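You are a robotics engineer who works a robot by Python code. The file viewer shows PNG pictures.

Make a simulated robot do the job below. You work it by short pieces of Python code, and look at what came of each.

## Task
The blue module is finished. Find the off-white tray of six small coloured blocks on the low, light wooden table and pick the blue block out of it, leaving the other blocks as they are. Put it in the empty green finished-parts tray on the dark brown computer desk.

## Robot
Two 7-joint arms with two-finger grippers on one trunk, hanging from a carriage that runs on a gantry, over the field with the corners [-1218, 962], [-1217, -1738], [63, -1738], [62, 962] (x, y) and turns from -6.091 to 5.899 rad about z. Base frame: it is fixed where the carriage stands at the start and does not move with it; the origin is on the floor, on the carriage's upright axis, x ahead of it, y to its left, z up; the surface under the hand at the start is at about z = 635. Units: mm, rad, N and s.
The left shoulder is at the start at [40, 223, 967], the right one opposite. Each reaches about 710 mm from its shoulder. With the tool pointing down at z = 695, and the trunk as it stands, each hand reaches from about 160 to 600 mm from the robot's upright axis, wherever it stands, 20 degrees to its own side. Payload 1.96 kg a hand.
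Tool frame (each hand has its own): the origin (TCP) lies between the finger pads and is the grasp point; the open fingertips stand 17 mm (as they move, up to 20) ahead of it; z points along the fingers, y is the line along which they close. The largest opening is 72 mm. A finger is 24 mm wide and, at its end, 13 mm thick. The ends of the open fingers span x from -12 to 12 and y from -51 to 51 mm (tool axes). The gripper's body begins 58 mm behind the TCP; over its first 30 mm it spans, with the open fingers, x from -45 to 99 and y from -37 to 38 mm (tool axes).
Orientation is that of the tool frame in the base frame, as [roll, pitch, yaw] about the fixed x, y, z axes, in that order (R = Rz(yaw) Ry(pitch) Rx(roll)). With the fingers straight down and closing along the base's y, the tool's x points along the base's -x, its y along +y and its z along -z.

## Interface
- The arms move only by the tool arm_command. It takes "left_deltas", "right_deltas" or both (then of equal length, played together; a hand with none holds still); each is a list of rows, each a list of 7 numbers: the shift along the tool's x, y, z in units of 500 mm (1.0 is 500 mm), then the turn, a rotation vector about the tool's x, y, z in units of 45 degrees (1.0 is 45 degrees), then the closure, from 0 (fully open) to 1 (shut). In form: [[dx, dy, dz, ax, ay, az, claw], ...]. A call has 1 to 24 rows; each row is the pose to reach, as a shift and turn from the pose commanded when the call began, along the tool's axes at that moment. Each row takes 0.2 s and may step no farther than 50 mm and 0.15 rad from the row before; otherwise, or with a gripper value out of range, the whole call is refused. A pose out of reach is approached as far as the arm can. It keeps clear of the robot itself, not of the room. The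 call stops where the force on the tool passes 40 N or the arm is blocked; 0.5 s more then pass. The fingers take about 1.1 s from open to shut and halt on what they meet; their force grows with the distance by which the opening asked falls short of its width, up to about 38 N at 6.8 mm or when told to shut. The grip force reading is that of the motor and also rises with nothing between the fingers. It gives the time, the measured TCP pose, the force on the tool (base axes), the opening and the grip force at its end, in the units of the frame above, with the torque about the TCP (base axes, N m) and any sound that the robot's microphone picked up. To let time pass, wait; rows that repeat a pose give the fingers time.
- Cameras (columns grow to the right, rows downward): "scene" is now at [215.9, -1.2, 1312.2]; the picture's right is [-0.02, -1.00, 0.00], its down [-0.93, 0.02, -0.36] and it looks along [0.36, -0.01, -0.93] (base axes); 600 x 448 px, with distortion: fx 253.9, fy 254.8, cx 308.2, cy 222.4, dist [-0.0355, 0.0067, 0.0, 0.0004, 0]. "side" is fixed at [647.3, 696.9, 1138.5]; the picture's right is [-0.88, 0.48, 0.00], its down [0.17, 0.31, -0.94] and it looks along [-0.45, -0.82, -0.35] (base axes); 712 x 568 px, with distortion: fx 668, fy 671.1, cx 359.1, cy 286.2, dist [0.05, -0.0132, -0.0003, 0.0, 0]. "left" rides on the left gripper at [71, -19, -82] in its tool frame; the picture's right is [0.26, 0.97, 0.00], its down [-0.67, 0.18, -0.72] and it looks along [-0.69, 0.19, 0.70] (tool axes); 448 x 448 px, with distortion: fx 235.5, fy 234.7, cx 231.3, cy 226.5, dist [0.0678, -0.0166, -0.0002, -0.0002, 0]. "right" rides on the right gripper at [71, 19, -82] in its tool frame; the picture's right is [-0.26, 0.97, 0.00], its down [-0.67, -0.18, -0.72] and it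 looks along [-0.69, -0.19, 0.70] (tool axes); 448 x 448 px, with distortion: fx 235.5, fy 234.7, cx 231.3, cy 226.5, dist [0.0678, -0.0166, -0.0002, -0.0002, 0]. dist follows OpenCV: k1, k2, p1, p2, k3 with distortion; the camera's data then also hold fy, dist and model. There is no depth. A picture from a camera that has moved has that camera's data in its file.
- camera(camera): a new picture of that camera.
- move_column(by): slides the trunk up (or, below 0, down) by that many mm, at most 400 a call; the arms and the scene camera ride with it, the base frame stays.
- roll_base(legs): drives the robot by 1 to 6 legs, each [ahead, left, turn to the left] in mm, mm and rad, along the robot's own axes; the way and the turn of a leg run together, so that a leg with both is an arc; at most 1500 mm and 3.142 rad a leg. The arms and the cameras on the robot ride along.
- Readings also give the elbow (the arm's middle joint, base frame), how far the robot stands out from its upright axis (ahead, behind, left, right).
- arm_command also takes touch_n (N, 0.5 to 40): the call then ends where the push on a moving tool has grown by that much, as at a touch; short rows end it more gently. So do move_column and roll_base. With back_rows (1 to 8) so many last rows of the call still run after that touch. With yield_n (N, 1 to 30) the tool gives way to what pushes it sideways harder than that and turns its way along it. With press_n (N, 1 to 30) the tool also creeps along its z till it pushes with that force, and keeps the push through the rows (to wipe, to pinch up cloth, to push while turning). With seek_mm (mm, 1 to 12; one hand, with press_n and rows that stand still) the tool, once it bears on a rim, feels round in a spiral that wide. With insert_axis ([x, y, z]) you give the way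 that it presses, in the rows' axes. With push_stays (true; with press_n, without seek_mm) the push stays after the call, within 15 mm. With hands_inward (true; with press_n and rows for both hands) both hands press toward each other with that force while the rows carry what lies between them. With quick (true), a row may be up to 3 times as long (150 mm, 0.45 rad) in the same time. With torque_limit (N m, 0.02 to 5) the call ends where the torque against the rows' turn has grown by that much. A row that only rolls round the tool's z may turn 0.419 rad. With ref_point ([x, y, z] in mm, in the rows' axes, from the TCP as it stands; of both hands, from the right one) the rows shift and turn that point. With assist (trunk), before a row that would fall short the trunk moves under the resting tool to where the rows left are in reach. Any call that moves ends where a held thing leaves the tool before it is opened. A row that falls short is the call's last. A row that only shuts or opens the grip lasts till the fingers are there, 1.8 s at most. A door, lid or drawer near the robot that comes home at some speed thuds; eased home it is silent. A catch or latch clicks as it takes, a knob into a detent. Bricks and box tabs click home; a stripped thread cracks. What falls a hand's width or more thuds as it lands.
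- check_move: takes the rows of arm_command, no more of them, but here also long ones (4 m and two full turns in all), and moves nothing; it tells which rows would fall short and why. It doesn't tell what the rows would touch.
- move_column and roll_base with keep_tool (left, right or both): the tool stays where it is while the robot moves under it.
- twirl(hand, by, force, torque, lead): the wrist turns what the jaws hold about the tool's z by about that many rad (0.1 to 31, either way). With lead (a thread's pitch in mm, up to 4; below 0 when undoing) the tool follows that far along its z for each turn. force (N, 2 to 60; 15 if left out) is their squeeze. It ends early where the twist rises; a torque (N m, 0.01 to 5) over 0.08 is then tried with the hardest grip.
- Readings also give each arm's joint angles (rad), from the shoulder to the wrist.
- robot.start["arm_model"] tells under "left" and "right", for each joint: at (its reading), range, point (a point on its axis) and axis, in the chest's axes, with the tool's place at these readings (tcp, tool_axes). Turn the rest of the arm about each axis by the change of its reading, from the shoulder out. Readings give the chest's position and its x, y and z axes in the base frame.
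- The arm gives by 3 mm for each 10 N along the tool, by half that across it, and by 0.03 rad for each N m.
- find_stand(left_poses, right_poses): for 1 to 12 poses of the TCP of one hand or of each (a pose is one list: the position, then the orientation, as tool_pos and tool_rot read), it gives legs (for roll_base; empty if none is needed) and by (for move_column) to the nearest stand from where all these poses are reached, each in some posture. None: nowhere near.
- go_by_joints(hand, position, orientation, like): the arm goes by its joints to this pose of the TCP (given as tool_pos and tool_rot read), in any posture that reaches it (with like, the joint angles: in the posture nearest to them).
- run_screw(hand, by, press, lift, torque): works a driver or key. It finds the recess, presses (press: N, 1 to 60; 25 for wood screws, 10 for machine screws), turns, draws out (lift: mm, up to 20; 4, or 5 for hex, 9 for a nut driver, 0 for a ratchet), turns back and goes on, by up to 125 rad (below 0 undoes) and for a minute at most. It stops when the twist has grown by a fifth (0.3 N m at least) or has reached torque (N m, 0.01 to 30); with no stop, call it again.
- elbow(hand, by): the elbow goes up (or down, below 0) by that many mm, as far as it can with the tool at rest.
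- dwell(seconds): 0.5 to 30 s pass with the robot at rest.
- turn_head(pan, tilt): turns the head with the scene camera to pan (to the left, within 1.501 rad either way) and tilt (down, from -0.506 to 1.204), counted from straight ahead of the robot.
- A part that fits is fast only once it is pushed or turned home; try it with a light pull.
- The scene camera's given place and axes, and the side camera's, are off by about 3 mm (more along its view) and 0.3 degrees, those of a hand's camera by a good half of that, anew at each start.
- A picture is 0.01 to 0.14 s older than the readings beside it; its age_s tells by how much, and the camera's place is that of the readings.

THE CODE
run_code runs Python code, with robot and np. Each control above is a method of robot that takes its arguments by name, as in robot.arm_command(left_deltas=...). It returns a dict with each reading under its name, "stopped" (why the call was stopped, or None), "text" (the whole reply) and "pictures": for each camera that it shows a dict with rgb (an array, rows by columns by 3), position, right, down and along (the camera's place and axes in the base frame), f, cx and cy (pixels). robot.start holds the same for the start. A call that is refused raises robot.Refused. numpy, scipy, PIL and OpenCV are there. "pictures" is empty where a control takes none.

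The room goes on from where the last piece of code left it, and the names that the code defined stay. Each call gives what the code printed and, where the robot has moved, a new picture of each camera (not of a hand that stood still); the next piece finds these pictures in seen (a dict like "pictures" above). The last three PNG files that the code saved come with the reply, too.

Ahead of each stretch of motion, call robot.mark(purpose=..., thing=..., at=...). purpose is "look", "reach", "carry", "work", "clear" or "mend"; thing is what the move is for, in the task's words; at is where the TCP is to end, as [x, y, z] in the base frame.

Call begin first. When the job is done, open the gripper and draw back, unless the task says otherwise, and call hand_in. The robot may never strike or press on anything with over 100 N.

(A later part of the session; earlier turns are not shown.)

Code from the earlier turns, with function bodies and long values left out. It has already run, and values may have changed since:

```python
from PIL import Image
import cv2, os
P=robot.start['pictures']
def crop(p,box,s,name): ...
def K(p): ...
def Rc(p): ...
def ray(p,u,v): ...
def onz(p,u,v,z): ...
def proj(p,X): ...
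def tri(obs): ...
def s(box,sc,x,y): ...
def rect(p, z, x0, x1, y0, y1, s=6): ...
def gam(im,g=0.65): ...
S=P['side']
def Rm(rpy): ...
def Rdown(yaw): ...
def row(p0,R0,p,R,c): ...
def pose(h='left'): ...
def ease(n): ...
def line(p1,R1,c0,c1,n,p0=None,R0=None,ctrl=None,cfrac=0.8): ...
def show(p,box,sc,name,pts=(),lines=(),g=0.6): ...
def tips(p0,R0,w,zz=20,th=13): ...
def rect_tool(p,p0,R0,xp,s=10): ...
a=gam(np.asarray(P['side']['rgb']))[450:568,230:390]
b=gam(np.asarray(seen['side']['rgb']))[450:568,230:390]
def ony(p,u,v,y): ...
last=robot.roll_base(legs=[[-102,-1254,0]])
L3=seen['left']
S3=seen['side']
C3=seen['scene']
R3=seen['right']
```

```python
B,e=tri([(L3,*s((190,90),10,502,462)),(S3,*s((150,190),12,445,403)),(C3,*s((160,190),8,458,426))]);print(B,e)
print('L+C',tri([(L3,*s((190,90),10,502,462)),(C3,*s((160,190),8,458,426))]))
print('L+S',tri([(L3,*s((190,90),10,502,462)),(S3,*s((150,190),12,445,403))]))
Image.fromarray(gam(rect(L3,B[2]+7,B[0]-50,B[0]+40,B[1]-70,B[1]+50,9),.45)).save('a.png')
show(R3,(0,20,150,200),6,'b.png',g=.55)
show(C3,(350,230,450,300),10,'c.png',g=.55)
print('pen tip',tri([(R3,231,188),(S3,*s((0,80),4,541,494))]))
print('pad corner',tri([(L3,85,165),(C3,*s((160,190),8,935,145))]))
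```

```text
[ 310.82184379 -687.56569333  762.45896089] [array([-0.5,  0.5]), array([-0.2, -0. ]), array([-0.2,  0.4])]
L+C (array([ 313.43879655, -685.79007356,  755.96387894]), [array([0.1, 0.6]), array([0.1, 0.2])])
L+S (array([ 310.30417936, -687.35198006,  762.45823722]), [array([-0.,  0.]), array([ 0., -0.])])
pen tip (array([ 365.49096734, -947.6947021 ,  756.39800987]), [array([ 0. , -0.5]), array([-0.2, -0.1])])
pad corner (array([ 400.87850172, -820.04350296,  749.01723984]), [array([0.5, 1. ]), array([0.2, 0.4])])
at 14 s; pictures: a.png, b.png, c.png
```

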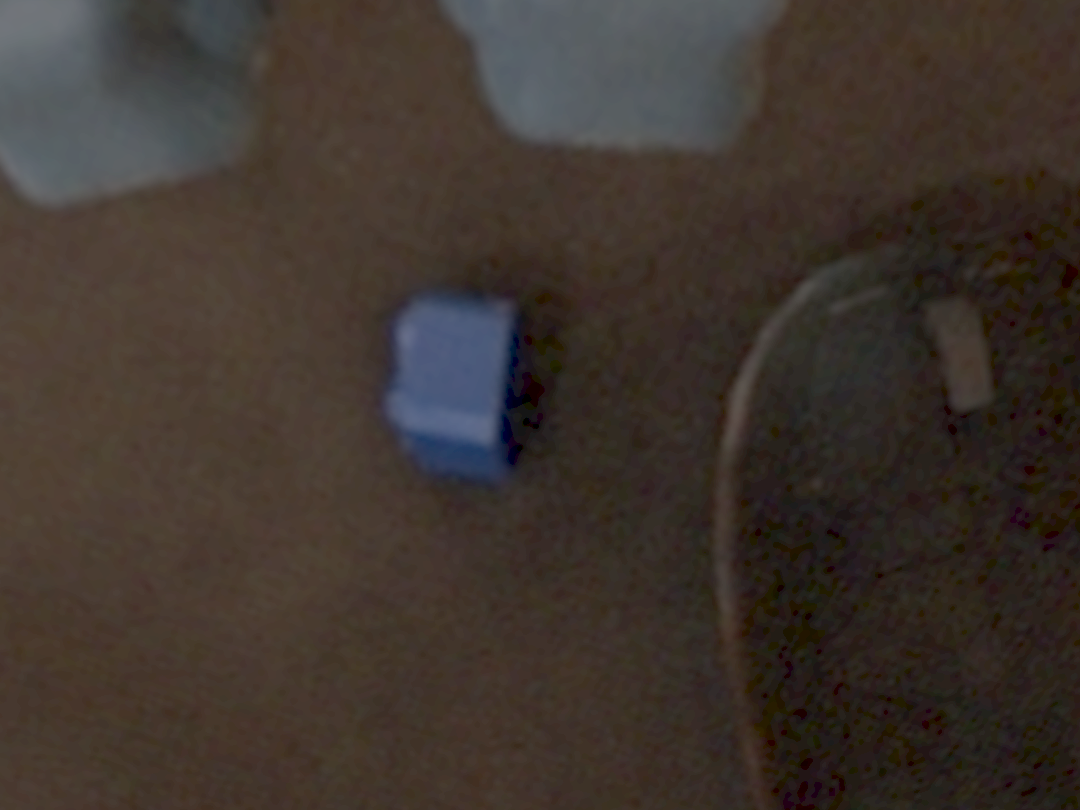

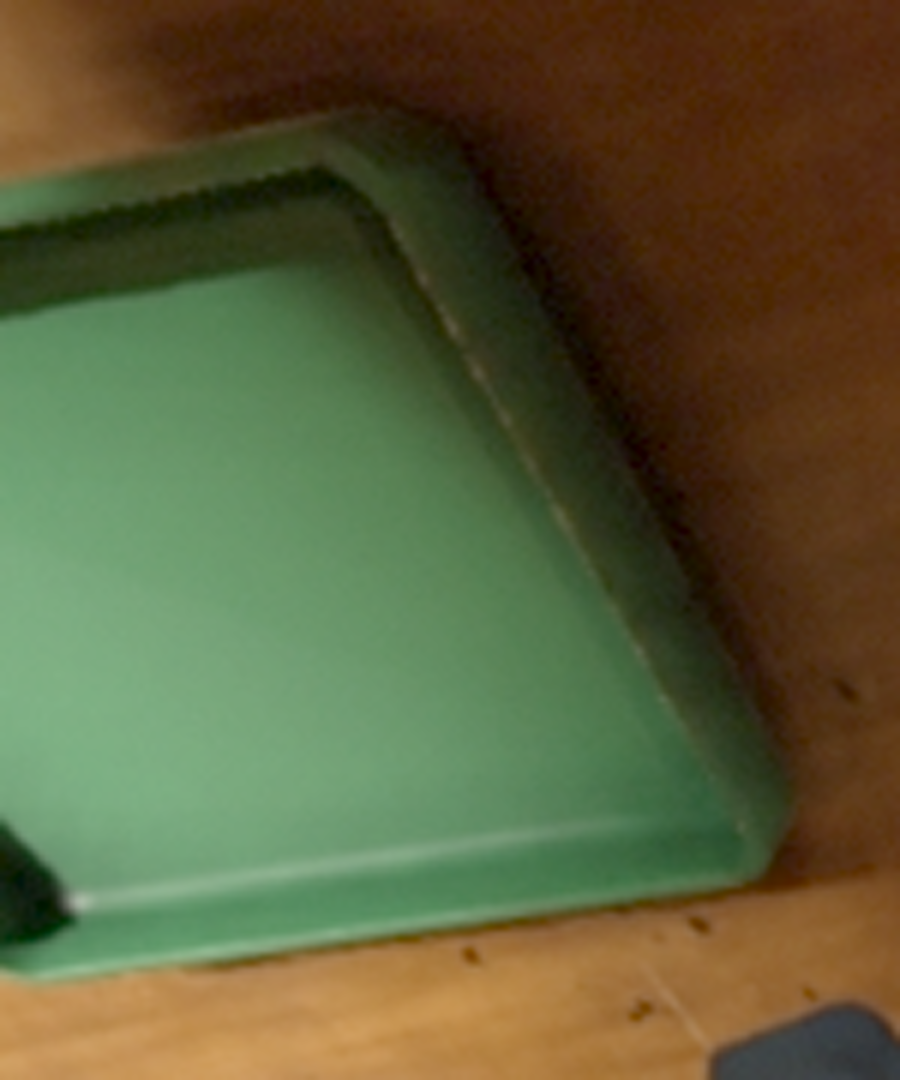

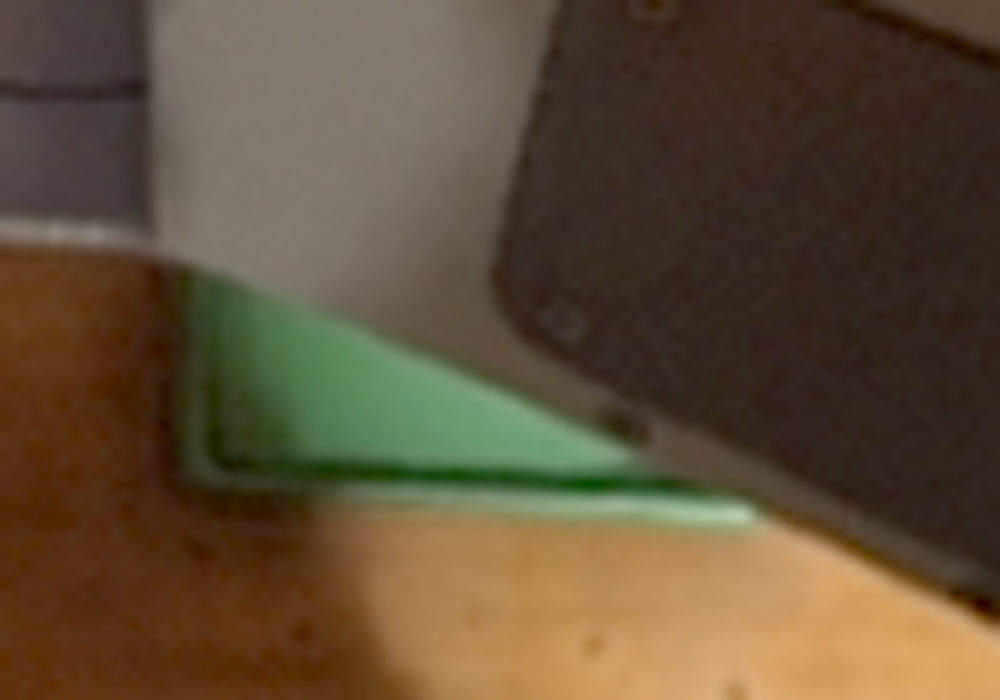

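```python
YAW=np.radians(82)
tgt=[310.7,-687,808]
rows=line(tgt,Rdown(YAW),0.88,0.58,13,cfrac=0.5)
print(np.abs(np.diff(np.array(rows)[:,5])).max()*np.pi/4)
chk=robot.check_move(left_deltas=rows)['text'];print(chk)
if 'every row' in chk:
    robot.mark(purpose='mend',thing='blue block',at=tgt)
    last=robot.arm_command(left_deltas=rows)
    print(last['text'])
    L4=robot.camera(camera='left')['pictures']['left'];S4=robot.camera(camera='side')['pictures']['side']
    show(L4,(140,80,320,260),5,'a.png',g=.45);show(S4,(150,180,240,250),12,'b.png',g=.45)
```

```text
0.1365392453273875
every row is in reach
time: 16.9
left_tool_pos: [309.8, -687.6, 807.1]
left_tool_rot: [-3.139, -0.002, -1.713]
left_ft_force: [-0.3, 0.3, -0.5]
left_moment: [0.01, 0.0, -0.02]
left_gripper_width: 30.3
left_grasp_force: 0.0
left_joint angles: [2.599, 0.127, 0.218, 1.953, 0.278, -0.651, 1.382]
left_elbow: [124.8, -640.3, 1178.2]
right_tool_pos: [292.0, -928.3, 879.4]
right_tool_rot: [3.14, 0.0, -3.141]
right_ft_force: [0.2, -0.6, 0.0]
right_moment: [-0.03, 0.01, -0.04]
right_gripper_width: 72.2
right_grasp_force: 0.1
right_joint angles: [2.569, -0.016, 0.82, 1.714, 0.665, -0.892, 0.19]
right_elbow: [124.8, -1088.4, 1176.5]
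left joints allow a turn about the tool's z of: [3.665, -1.745]
trunk travel left (down, up): [-450.0, 390.0]
robot x, y, heading: [-72.6, -892.0, -0.002]
stands out: [423.0, 94.0, 304.0, 285.0]
chest position: [-72.8, -889.4, 966.8]
chest axes: [[1.0, -0.0002, 0.0], [0.0002, 1.0, 0.0], [0.0, 0.0, 1.0]]
head pan, tilt: [-0.023, 1.201]
at 17 s; pictures: scene, left, side, a.png, b.png
```

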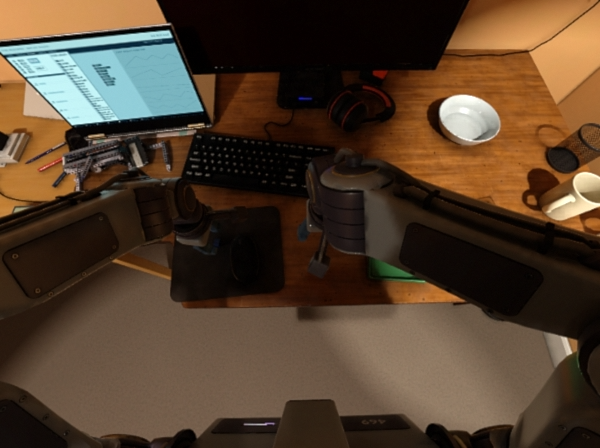

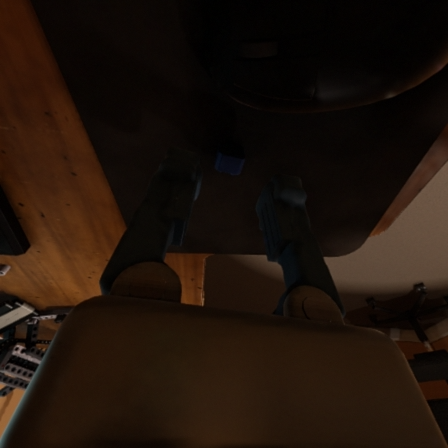

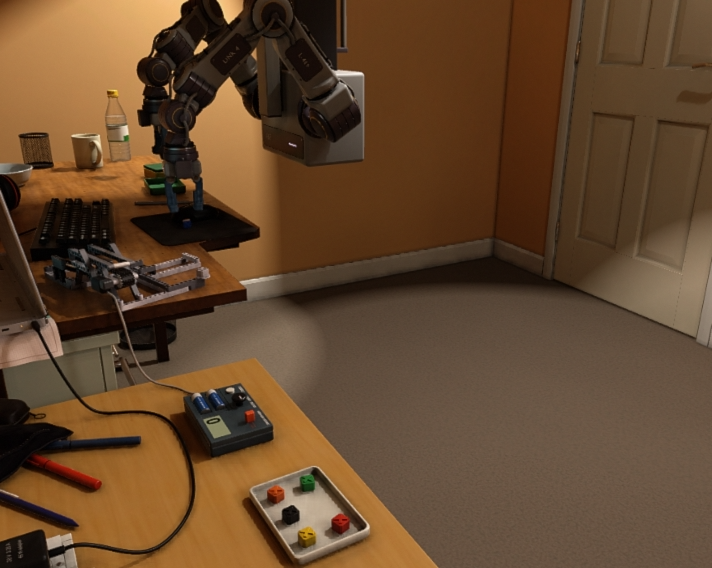

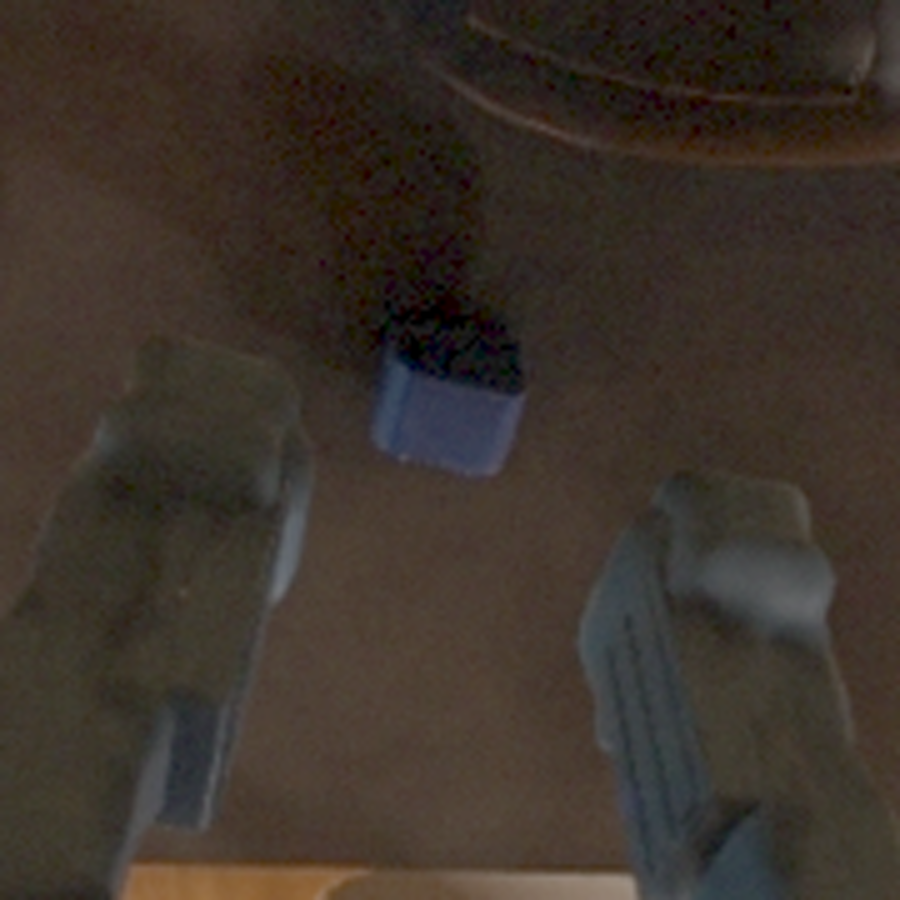

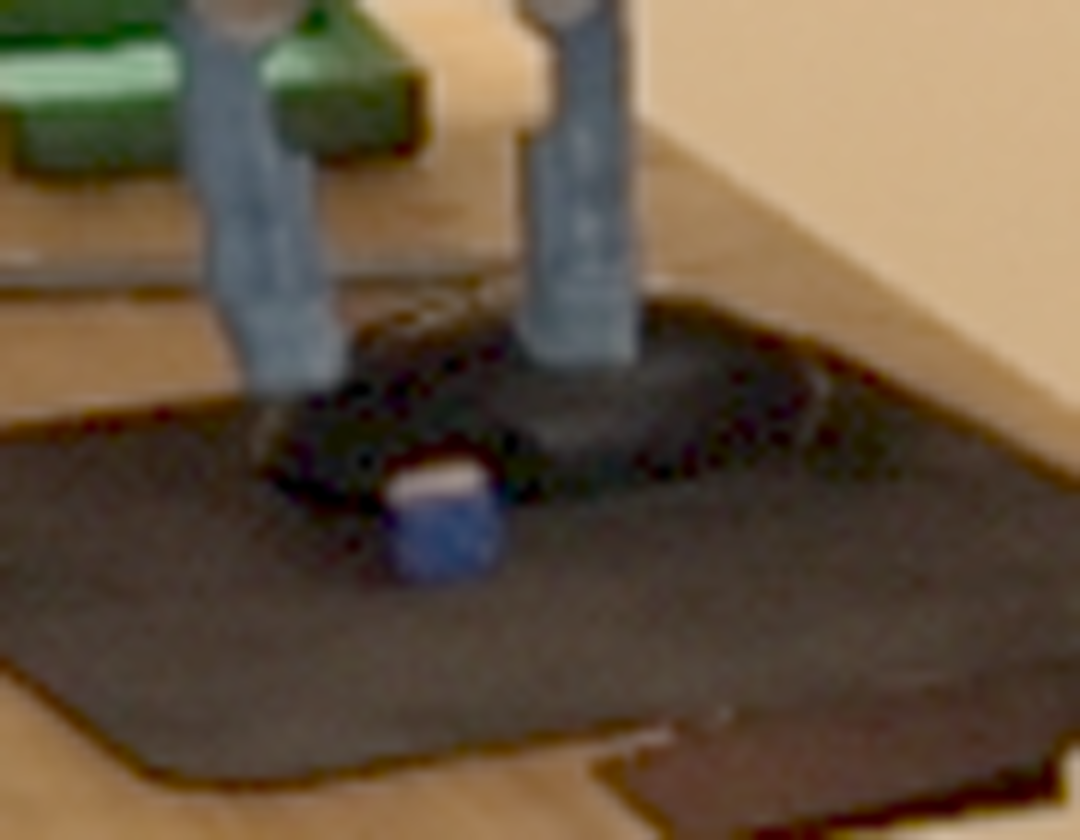

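```python
print('corner a',tri([(L4,*s((140,80),5,410,368)),(L3,*s((190,90),10,408,538))]))
print('corner b',tri([(L4,*s((140,80),5,508,392)),(L3,*s((190,90),10,478,408))]))
for z in (768,770,772): print(z,onz(L4,*s((140,80),5,450,423),z),onz(L3,*s((190,90),10,500,492),z))
a=gam(rect(L4,770,285,335,-712,-662,12),.45);b=gam(rect(L3,770,285,335,-712,-662,12),.45)
Image.fromarray(np.hstack([a,b])).save('a.png')
print('tray c1',tri([(R3,*s((0,20),6,345,155)),(S,*s((120,145),12,785,495)),(C3,*s((350,230),10,200,478))]))
print('tray c2',tri([(R3,*s((0,20),6,755,868)),(S,*s((120,145),12,365,528))]))
print('tray c3',tri([(R3,*s((0,20),6,0,970)),(S,*s((120,145),12,290,410))]))
ims=[gam(rect(p,770,190,350,-1200,-980,3)) for p in (R3,C3)]
Image.fromarray(np.hstack(ims)).save('b.png')
```

```text
corner a (array([ 317.67802048, -693.73365613,  765.76467289]), [array([-0.6,  0.8]), array([-0.3, -0.6])])
corner b (array([ 305.86368377, -691.47359346,  763.91203552]), [array([-0.2,  0.3]), array([-0.1, -0.2])])
768 [ 312.22848785 -689.25769999  768.        ] [ 310.4487963  -687.62835672  768.        ]
770 [ 312.35208606 -690.44119545  770.        ] [ 309.58595423 -688.03090372  770.        ]
772 [ 312.47568428 -691.6246909   772.        ] [ 308.72311217 -688.43345071  772.        ]
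tray c1 (array([  224.30029226, -1022.5958751 ,   769.95038951]), [array([1.3, 2.8]), array([-0.2, -0.1]), array([-0.1,  0.9])])
tray c2 (array([  308.83350414, -1031.7945133 ,   768.68413133]), [array([0.1, 1.5]), array([0.5, 0.2])])
tray c3 (array([  297.34289981, -1154.54080753,   769.56398916]), [array([0.1, 2.6]), array([0.8, 0.5])])
at 17 s; pictures: a.png, b.png
```

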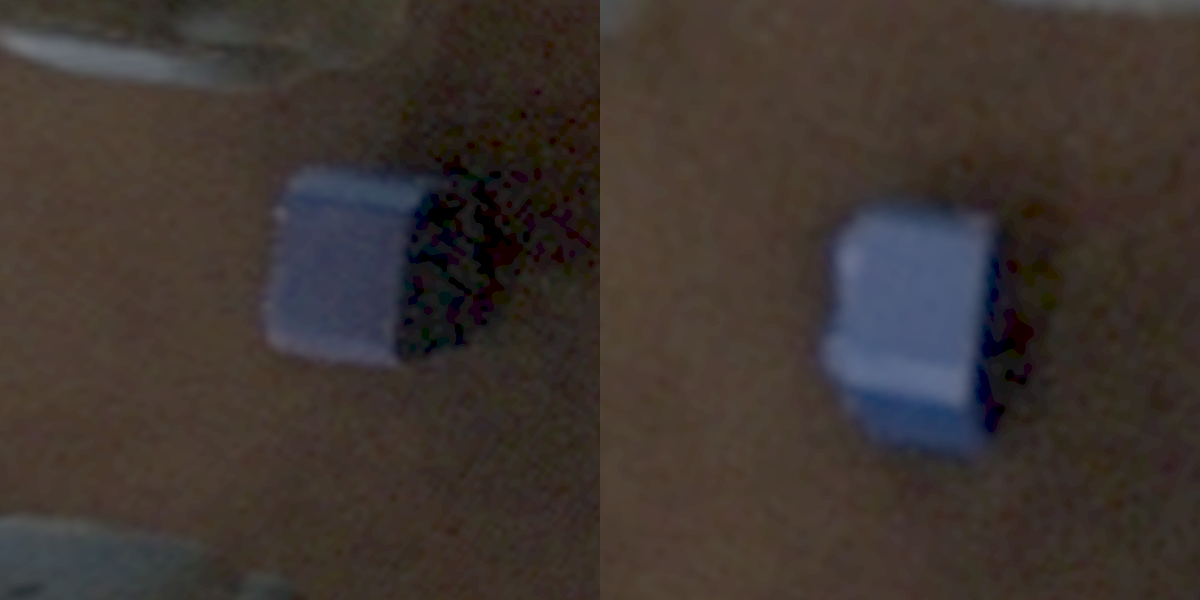

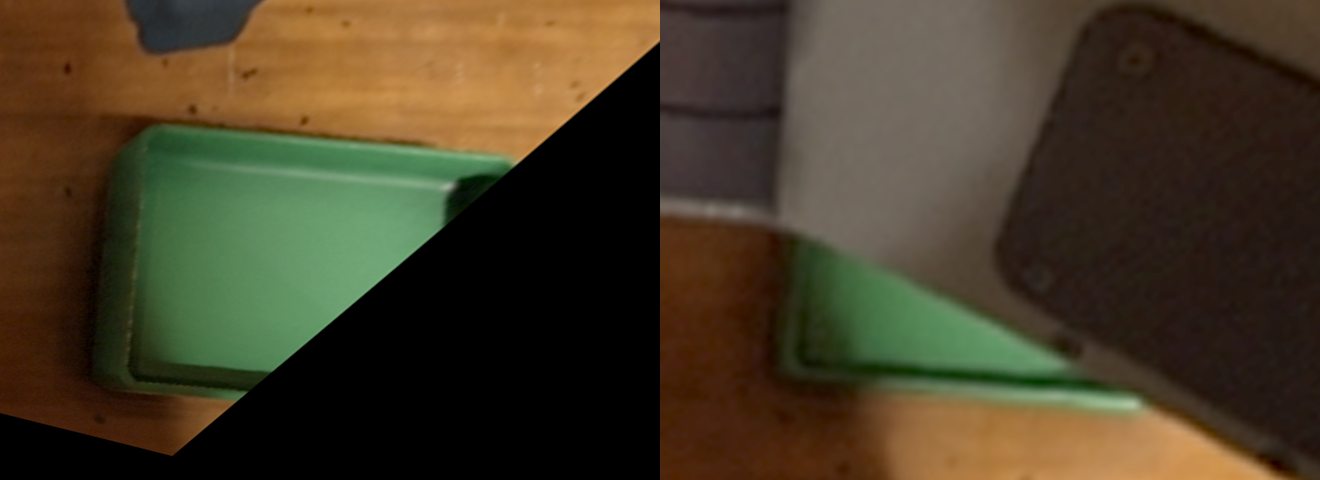

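```python
tgt=[310.9,-688,772]
rows=line(tgt,Rdown(YAW),0.58,0.58,7)
robot.mark(purpose='mend',thing='blue block',at=tgt)
last=robot.arm_command(left_deltas=rows,touch_n=3)
print(last['stopped'],[(k,last[k]) for k in('left_tool_pos','left_tool_rot','left_ft_force','left_gripper_width')])
L5=robot.camera(camera='left')['pictures']['left'];S5=robot.camera(camera='side')['pictures']['side']
show(L5,(140,100,320,280),5,'a.png',g=.45);show(S5,(150,180,240,250),12,'b.png',g=.45)
```

```text
None [('left_tool_pos', [311.3, -687.0, 773.0]), ('left_tool_rot', [-3.14, -0.002, -1.713]), ('left_ft_force', [0.9, -0.2, -0.3]), ('left_gripper_width', 30.3)]
at 19 s; pictures: scene, left, side, a.png, b.png
```

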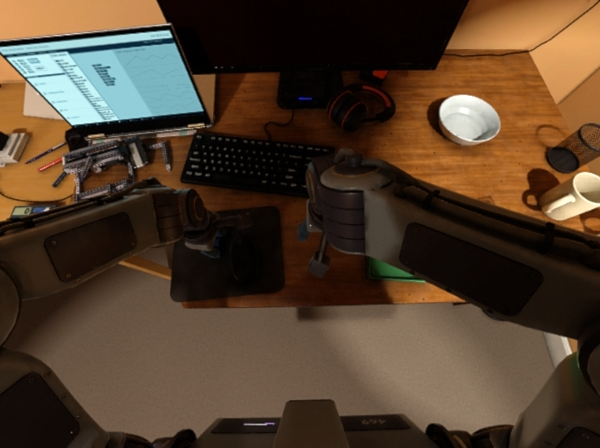

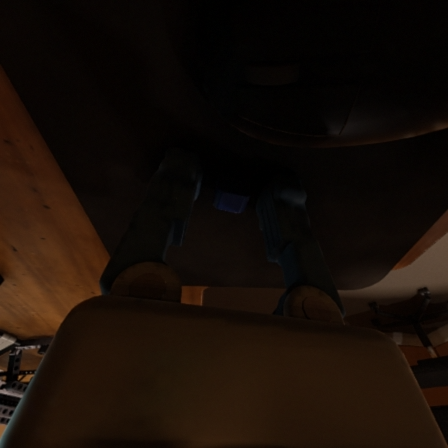

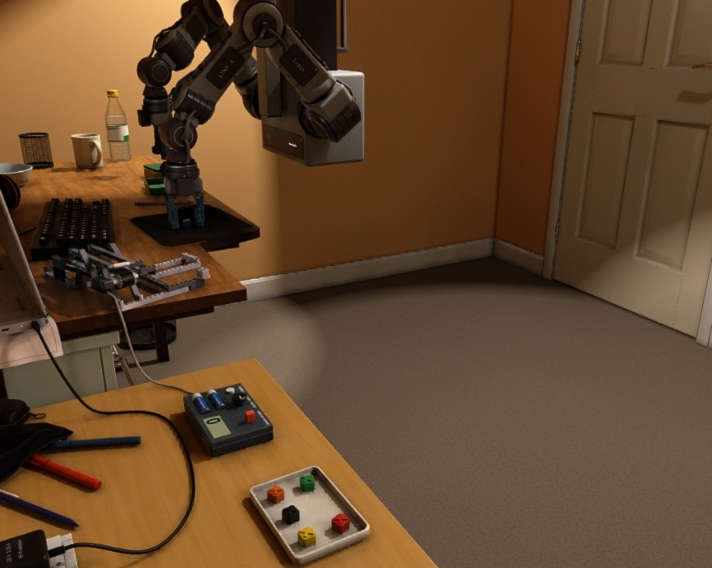

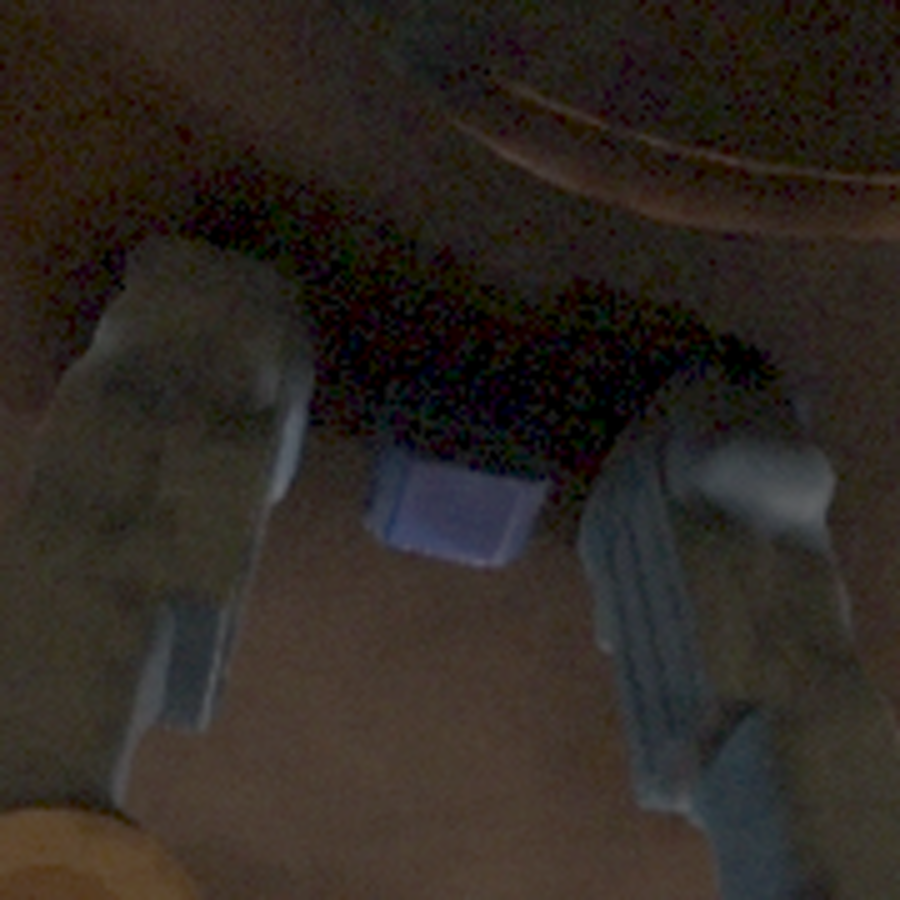

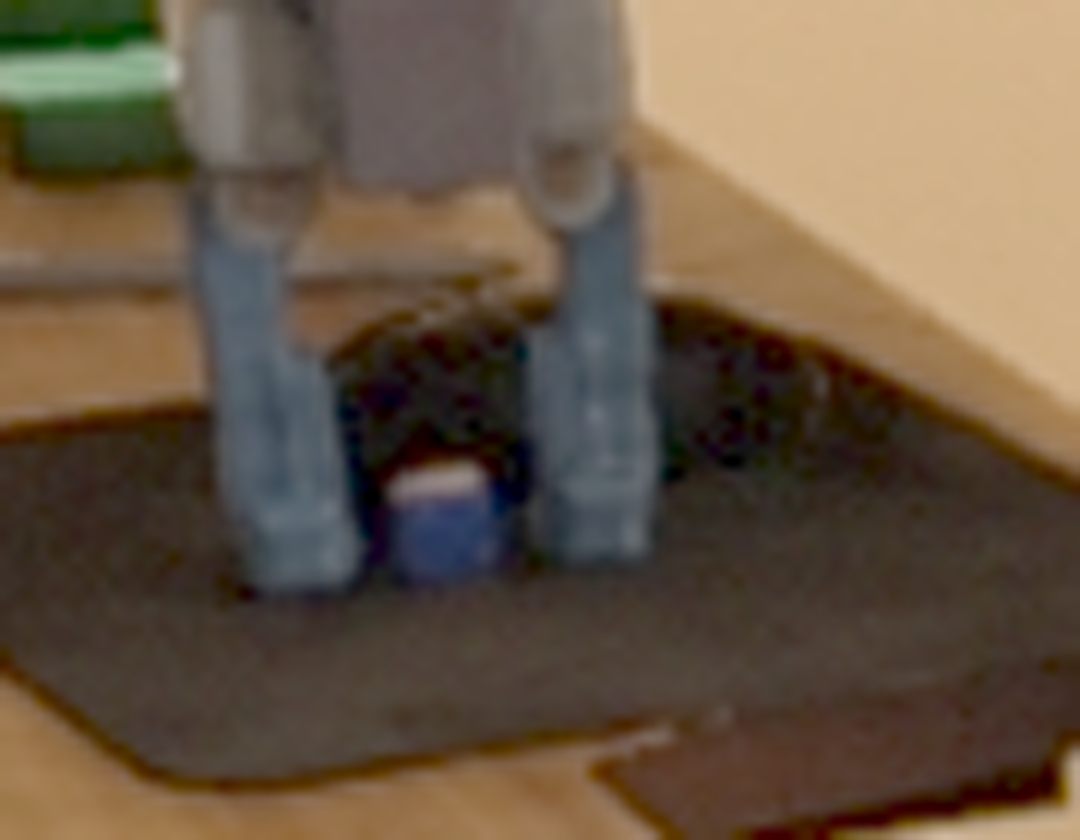

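```python
G=0.83
robot.mark(purpose='mend',thing='blue block',at=[311,-687,773])
last=robot.arm_command(left_deltas=[[0,0,0,0,0,0,G]])
print(last['stopped'],[(k,last[k]) for k in('left_tool_pos','left_ft_force','left_gripper_width','left_grasp_force')])
La=robot.camera(camera='left')['pictures']['left']
if 13<last['left_gripper_width']<19 and last['left_grasp_force']>6:
    p0,R0=pose()
    tgt=(p0+[0,0,65]).tolist()
    robot.mark(purpose='carry',thing='blue block',at=tgt)
    last=robot.arm_command(left_deltas=line(tgt,R0,G,G,5))
    print(last['stopped'],[(k,last[k]) for k in('left_tool_pos','left_ft_force','left_gripper_width','left_grasp_force')])
Lb=robot.camera(camera='left')['pictures']['left'];Sb=robot.camera(camera='side')['pictures']['side']
Image.fromarray(cv2.resize(np.hstack([gam(np.asarray(p['rgb']),.45)[140:250,180:290] for p in (La,Lb)]),None,fx=6,fy=6,interpolation=cv2.INTER_CUBIC)).save('a.png')
show(Sb,(150,160,240,240),11,'b.png',g=.45)
```

```text
None [('left_tool_pos', [311.3, -687.1, 772.9]), ('left_ft_force', [-0.6, 0.5, 0.3]), ('left_gripper_width', 15.9), ('left_grasp_force', 10.0)]
None [('left_tool_pos', [312.4, -686.0, 838.0]), ('left_ft_force', [-0.4, -0.1, 0.0]), ('left_gripper_width', 15.9), ('left_grasp_force', 14.8)]
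at 21 s; pictures: scene, left, side, a.png, b.png
```

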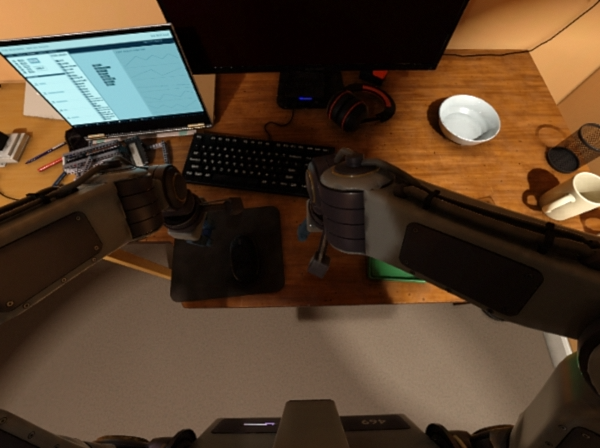

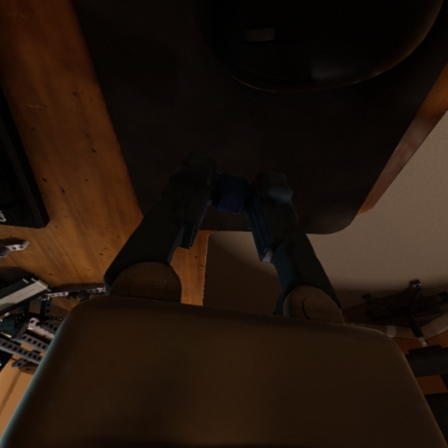

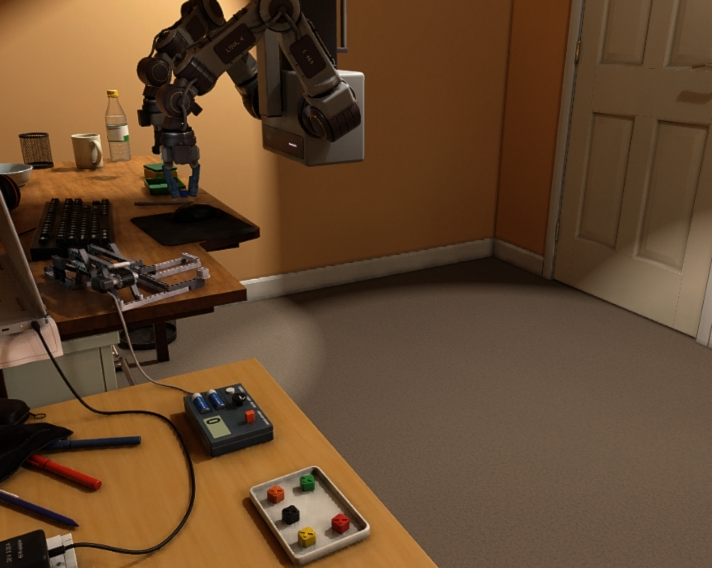

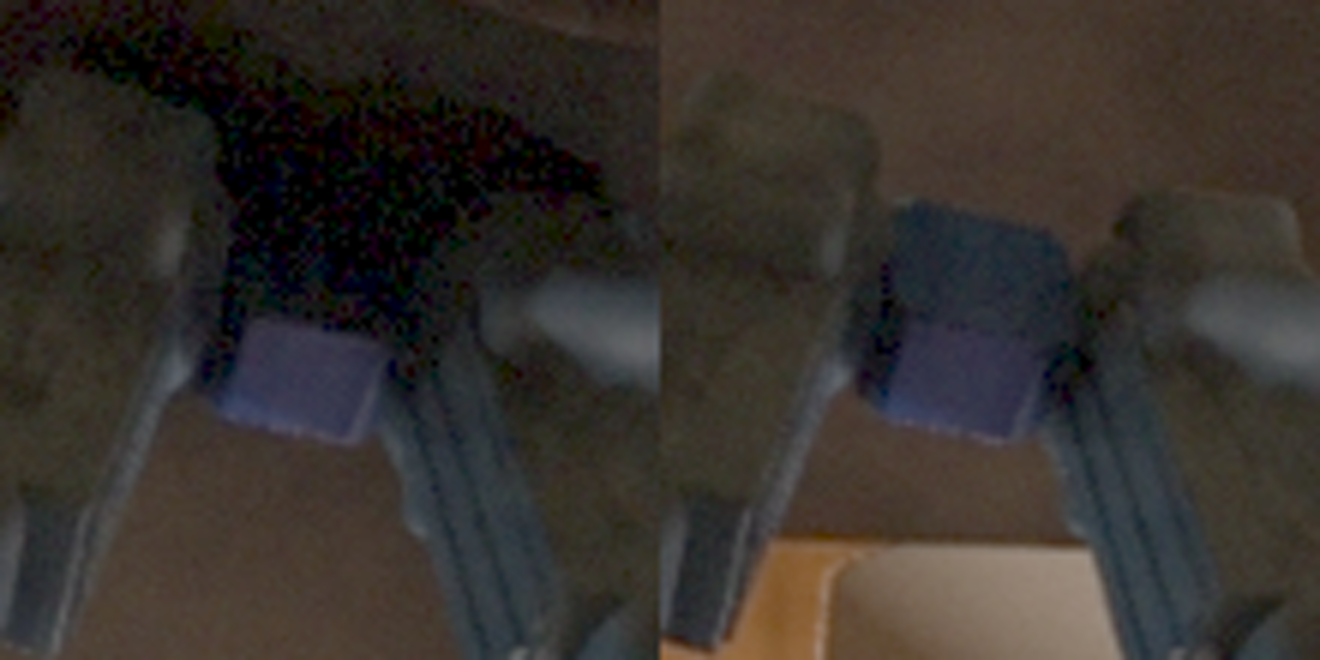

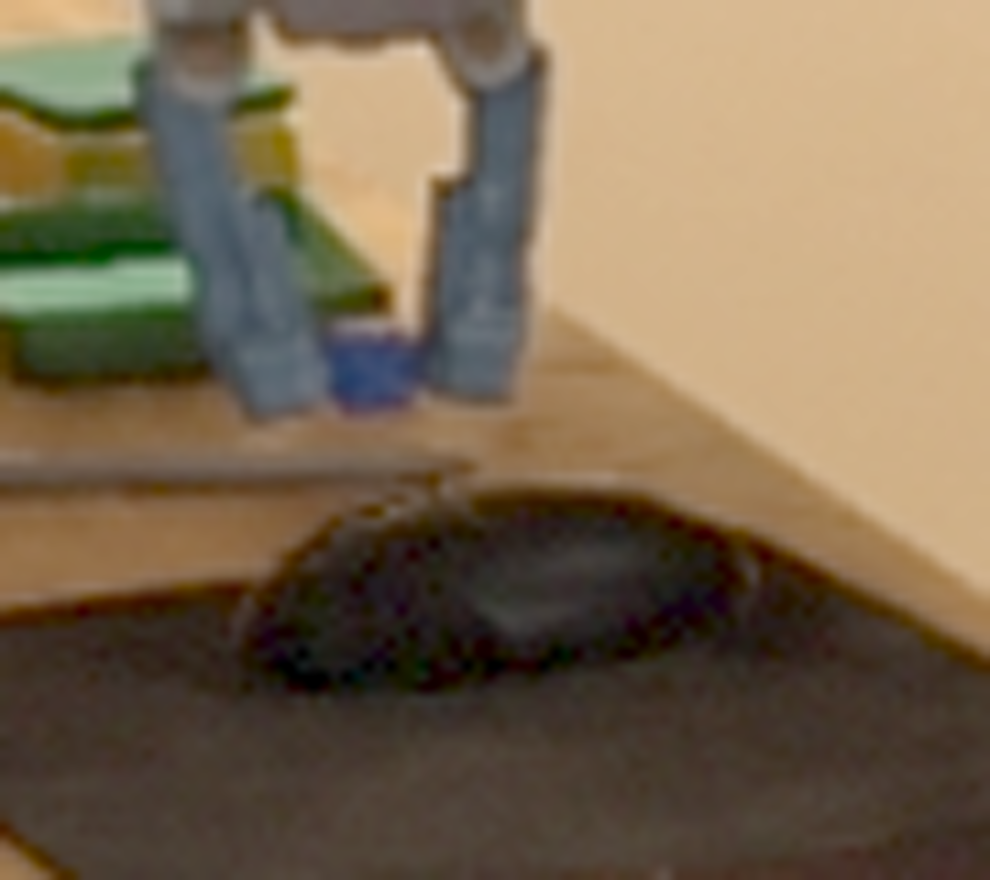

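```python
robot.mark(purpose='carry',thing='blue block',at=[261,-1088,838])
last=robot.roll_base(legs=[[-50.5,-402,0]])
print(last['text'])
```

```text
time: 23.7
left_tool_pos: [262.3, -1086.4, 838.3]
left_tool_rot: [-3.138, 0.001, -1.701]
left_ft_force: [-0.1, 0.1, 0.9]
left_moment: [-0.01, -0.01, -0.03]
left_gripper_width: 15.9
left_grasp_force: 14.4
left_joint angles: [2.672, 0.131, 0.225, 1.932, 0.295, -0.745, 1.377]
left_elbow: [60.6, -1038.9, 1185.6]
right_tool_pos: [244.6, -1327.8, 880.3]
right_tool_rot: [3.141, -0.001, -3.138]
right_ft_force: [-0.6, 0.4, 0.5]
right_moment: [-0.02, -0.03, -0.02]
right_gripper_width: 72.2
right_grasp_force: 0.0
right_joint angles: [2.569, -0.016, 0.82, 1.714, 0.665, -0.892, 0.19]
right_elbow: [75.3, -1489.6, 1177.2]
trunk travel left (down, up): [-450.0, 390.0]
robot x, y, heading: [-120.8, -1292.5, 0.005]
stands out: [426.0, 94.0, 305.0, 285.0]
chest position: [-122.9, -1291.0, 967.0]
chest axes: [[1.0, 0.0033, 0.0], [-0.0033, 1.0, -0.0001], [0.0, 0.0001, 1.0]]
head pan, tilt: [-0.023, 1.201]
at 24 s; pictures: scene, right, left, side
```

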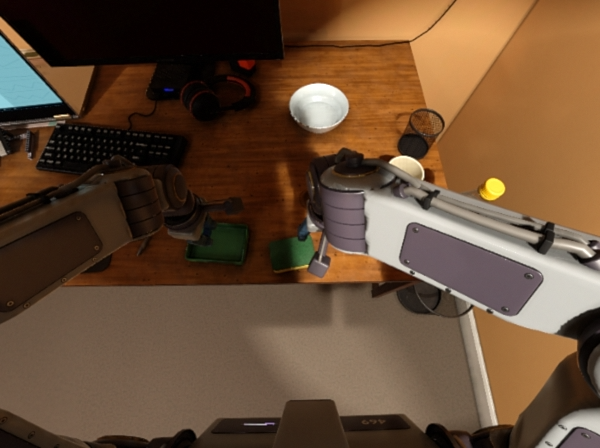

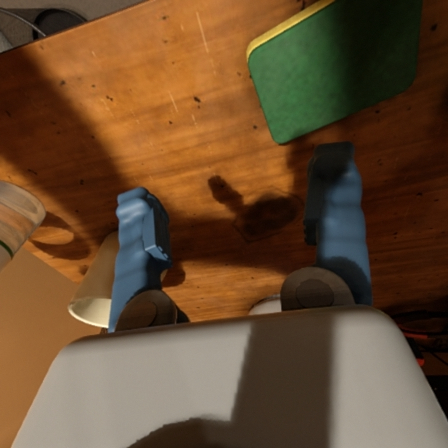

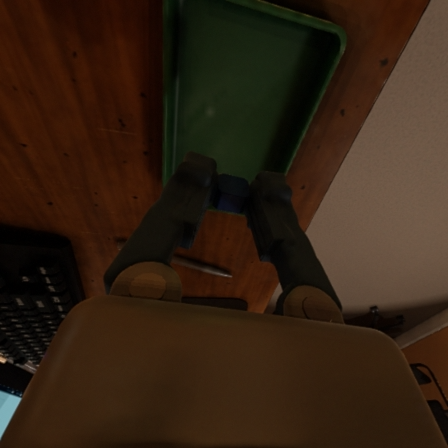

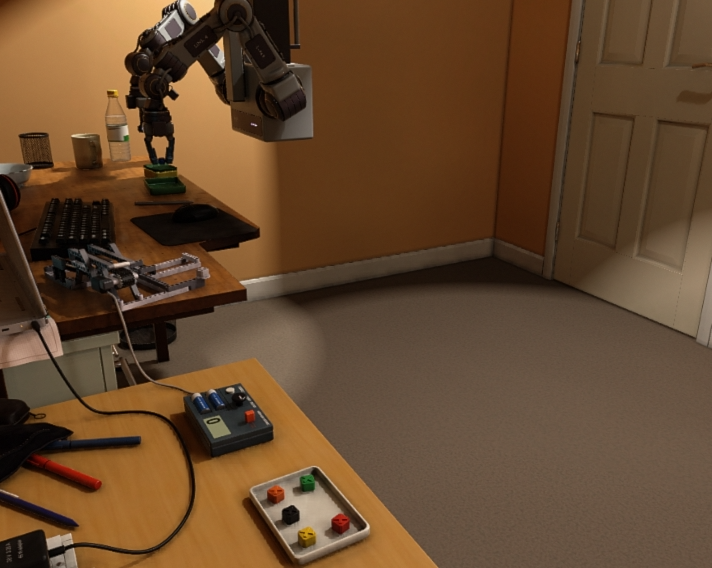

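```python
p0,R0=pose()
ims=[gam(rect(seen[k],769,190,340,-1190,-990,3),.5).copy() for k in ('left','scene')]
for im in ims: cv2.circle(im,(int((-990-p0[1])*3),int((340-p0[0])*3)),5,(255,0,255),-1)
Image.fromarray(np.hstack(ims)).save('a.png')
```

```text
at 24 s; pictures: a.png
```

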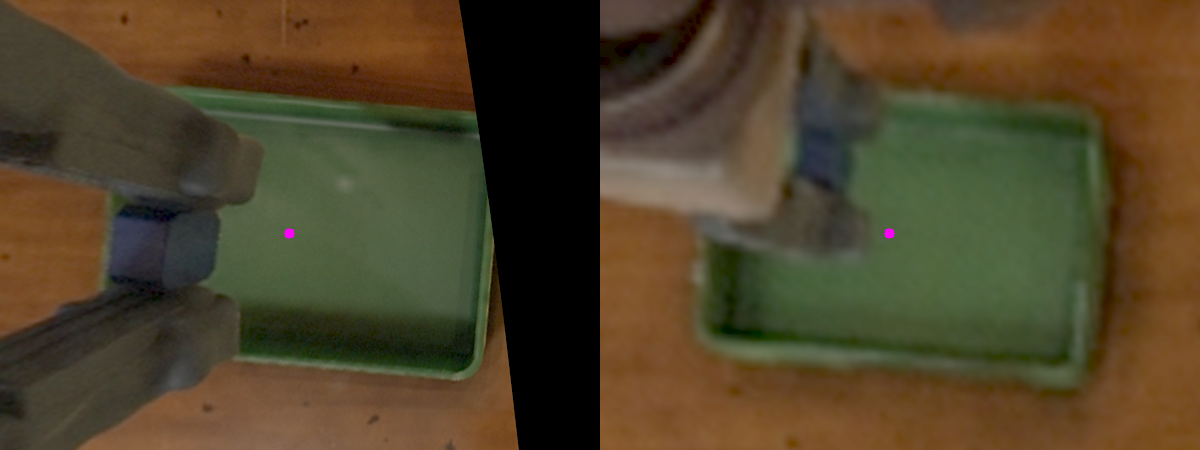

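```python
robot.mark(purpose='carry',thing='blue block',at=[262,-1087,773])
last=robot.arm_command(left_deltas=line([262,-1087,768],R0,G,G,12),touch_n=2.5)
print(last['stopped'],[(k,last[k]) for k in('time','left_tool_pos','left_ft_force','left_gripper_width','left_grasp_force')])
Lb=robot.camera(camera='left')['pictures']['left']
show(Lb,(140,100,320,280),5,'a.png',g=.45)
```

```text
stopped in row 12 (left hand): the force on the tool changed by as much as was asked; the commanded pose now lies on the row's line, as far along as the tool got [('time', 27.3), ('left_tool_pos', [263.1, -1087.1, 773.1]), ('left_ft_force', [-0.5, 0.3, 0.2]), ('left_gripper_width', 15.9), ('left_grasp_force', 14.7)]
at 27 s; pictures: scene, left, side, a.png
```

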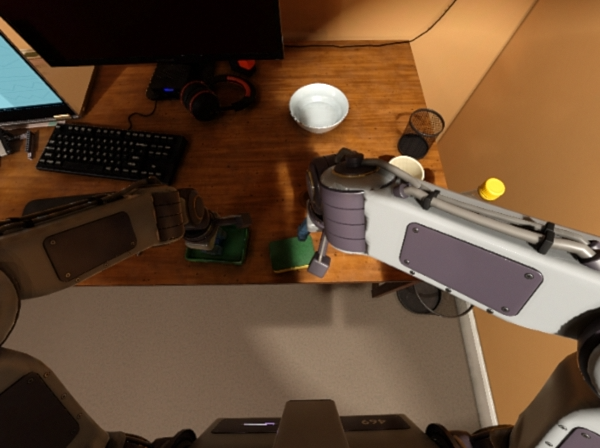

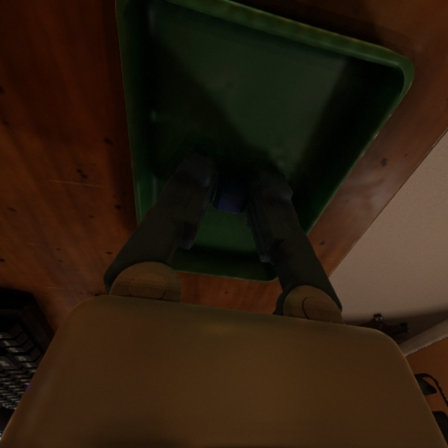

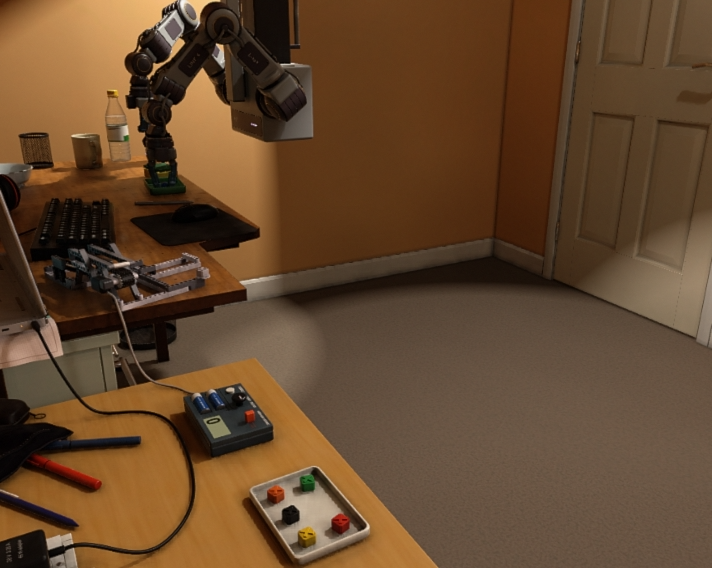

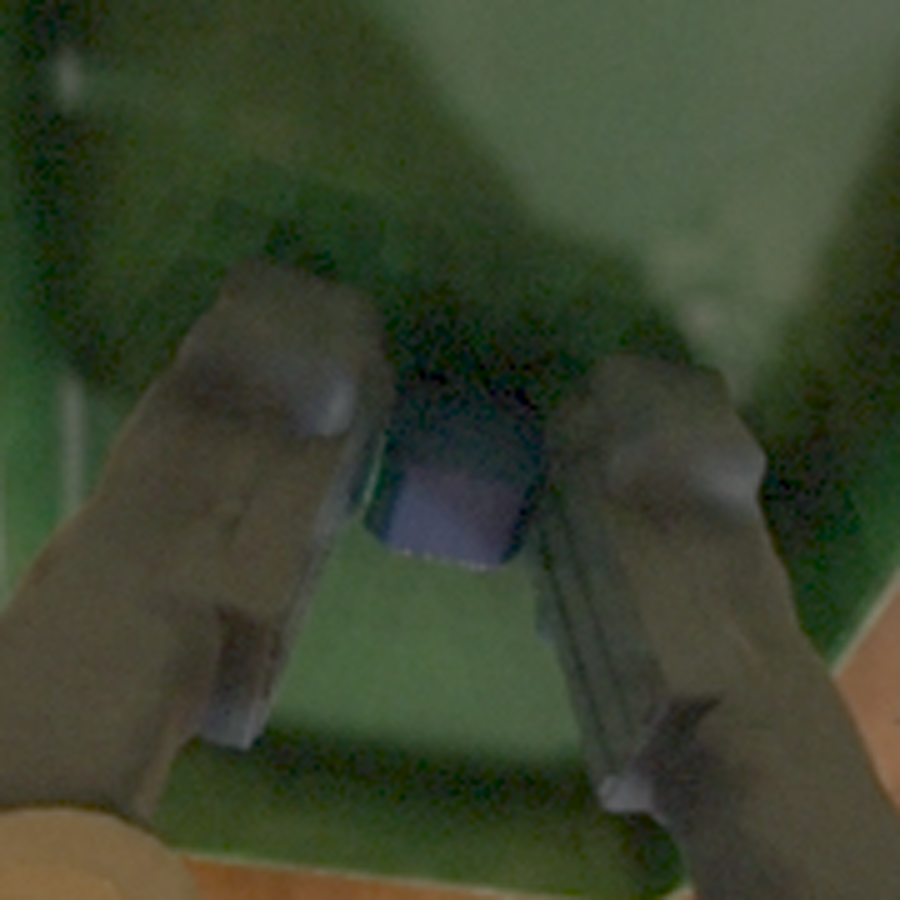

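```python
p0,R0=pose()
robot.mark(purpose='clear',thing='blue block',at=(p0+[0,0,115]).tolist())
rows=[[0,0,0,0,0,0,0.62]]
for dz,c in [(6,.62),(20,.62),(42,.62),(68,.45),(92,.25),(108,.05),(115,0)]:
    rows.append(row(p0,R0,p0+[0,0,dz],R0,c))
last=robot.arm_command(left_deltas=rows)
print(last['text'])
Lf=robot.camera(camera='left')['pictures']['left'];Sf=robot.camera(camera='side')['pictures']['side'];Cf=robot.camera(camera='scene')['pictures']['scene']
show(Lf,(140,10,340,210),5,'a.png',g=.5)
f=lambda p:gam(np.asarray(p['rgb']),.55)
Image.fromarray(cv2.resize(np.hstack([f(S)[80:330,0:280],f(Sf)[80:330,0:280]]),None,fx=2.6,fy=2.6,interpolation=cv2.INTER_CUBIC)).save('b.png')
Image.fromarray(cv2.resize(np.hstack([f(S)[450:568,230:390],f(Sf)[450:568,230:390]]),None,fx=4,fy=4,interpolation=cv2.INTER_CUBIC)).save('c.png')
```

```text
time: 29.6
left_tool_pos: [262.7, -1085.5, 887.4]
left_tool_rot: [-3.136, -0.001, -1.701]
left_ft_force: [-0.6, -0.6, 0.2]
left_moment: [0.02, 0.0, 0.01]
left_gripper_width: 71.5
left_grasp_force: 0.0
left_joint angles: [2.786, 0.131, 0.232, 1.885, 0.326, -0.902, 1.353]
left_elbow: [31.4, -1040.6, 1199.7]
right_tool_pos: [244.5, -1328.0, 880.3]
right_tool_rot: [3.141, -0.001, -3.138]
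right_ft_force: [0.4, -0.2, -0.6]
right_moment: [0.0, 0.02, 0.01]
right_gripper_width: 72.2
right_grasp_force: 0.0
right_joint angles: [2.569, -0.016, 0.82, 1.714, 0.665, -0.892, 0.19]
right_elbow: [76.3, -1485.8, 1175.2]
left joints allow a turn about the tool's z of: [3.665, -1.92]
trunk travel left (down, up): [-450.0, 390.0]
robot x, y, heading: [-120.8, -1292.9, 0.005]
stands out: [438.0, 94.0, 305.0, 285.0]
chest position: [-123.0, -1291.2, 967.0]
chest axes: [[1.0, 0.0034, 0.0], [-0.0034, 1.0, 0.0], [0.0, 0.0, 1.0]]
head pan, tilt: [-0.023, 1.201]
at 30 s; pictures: scene, left, side, a.png, b.png, c.png
```

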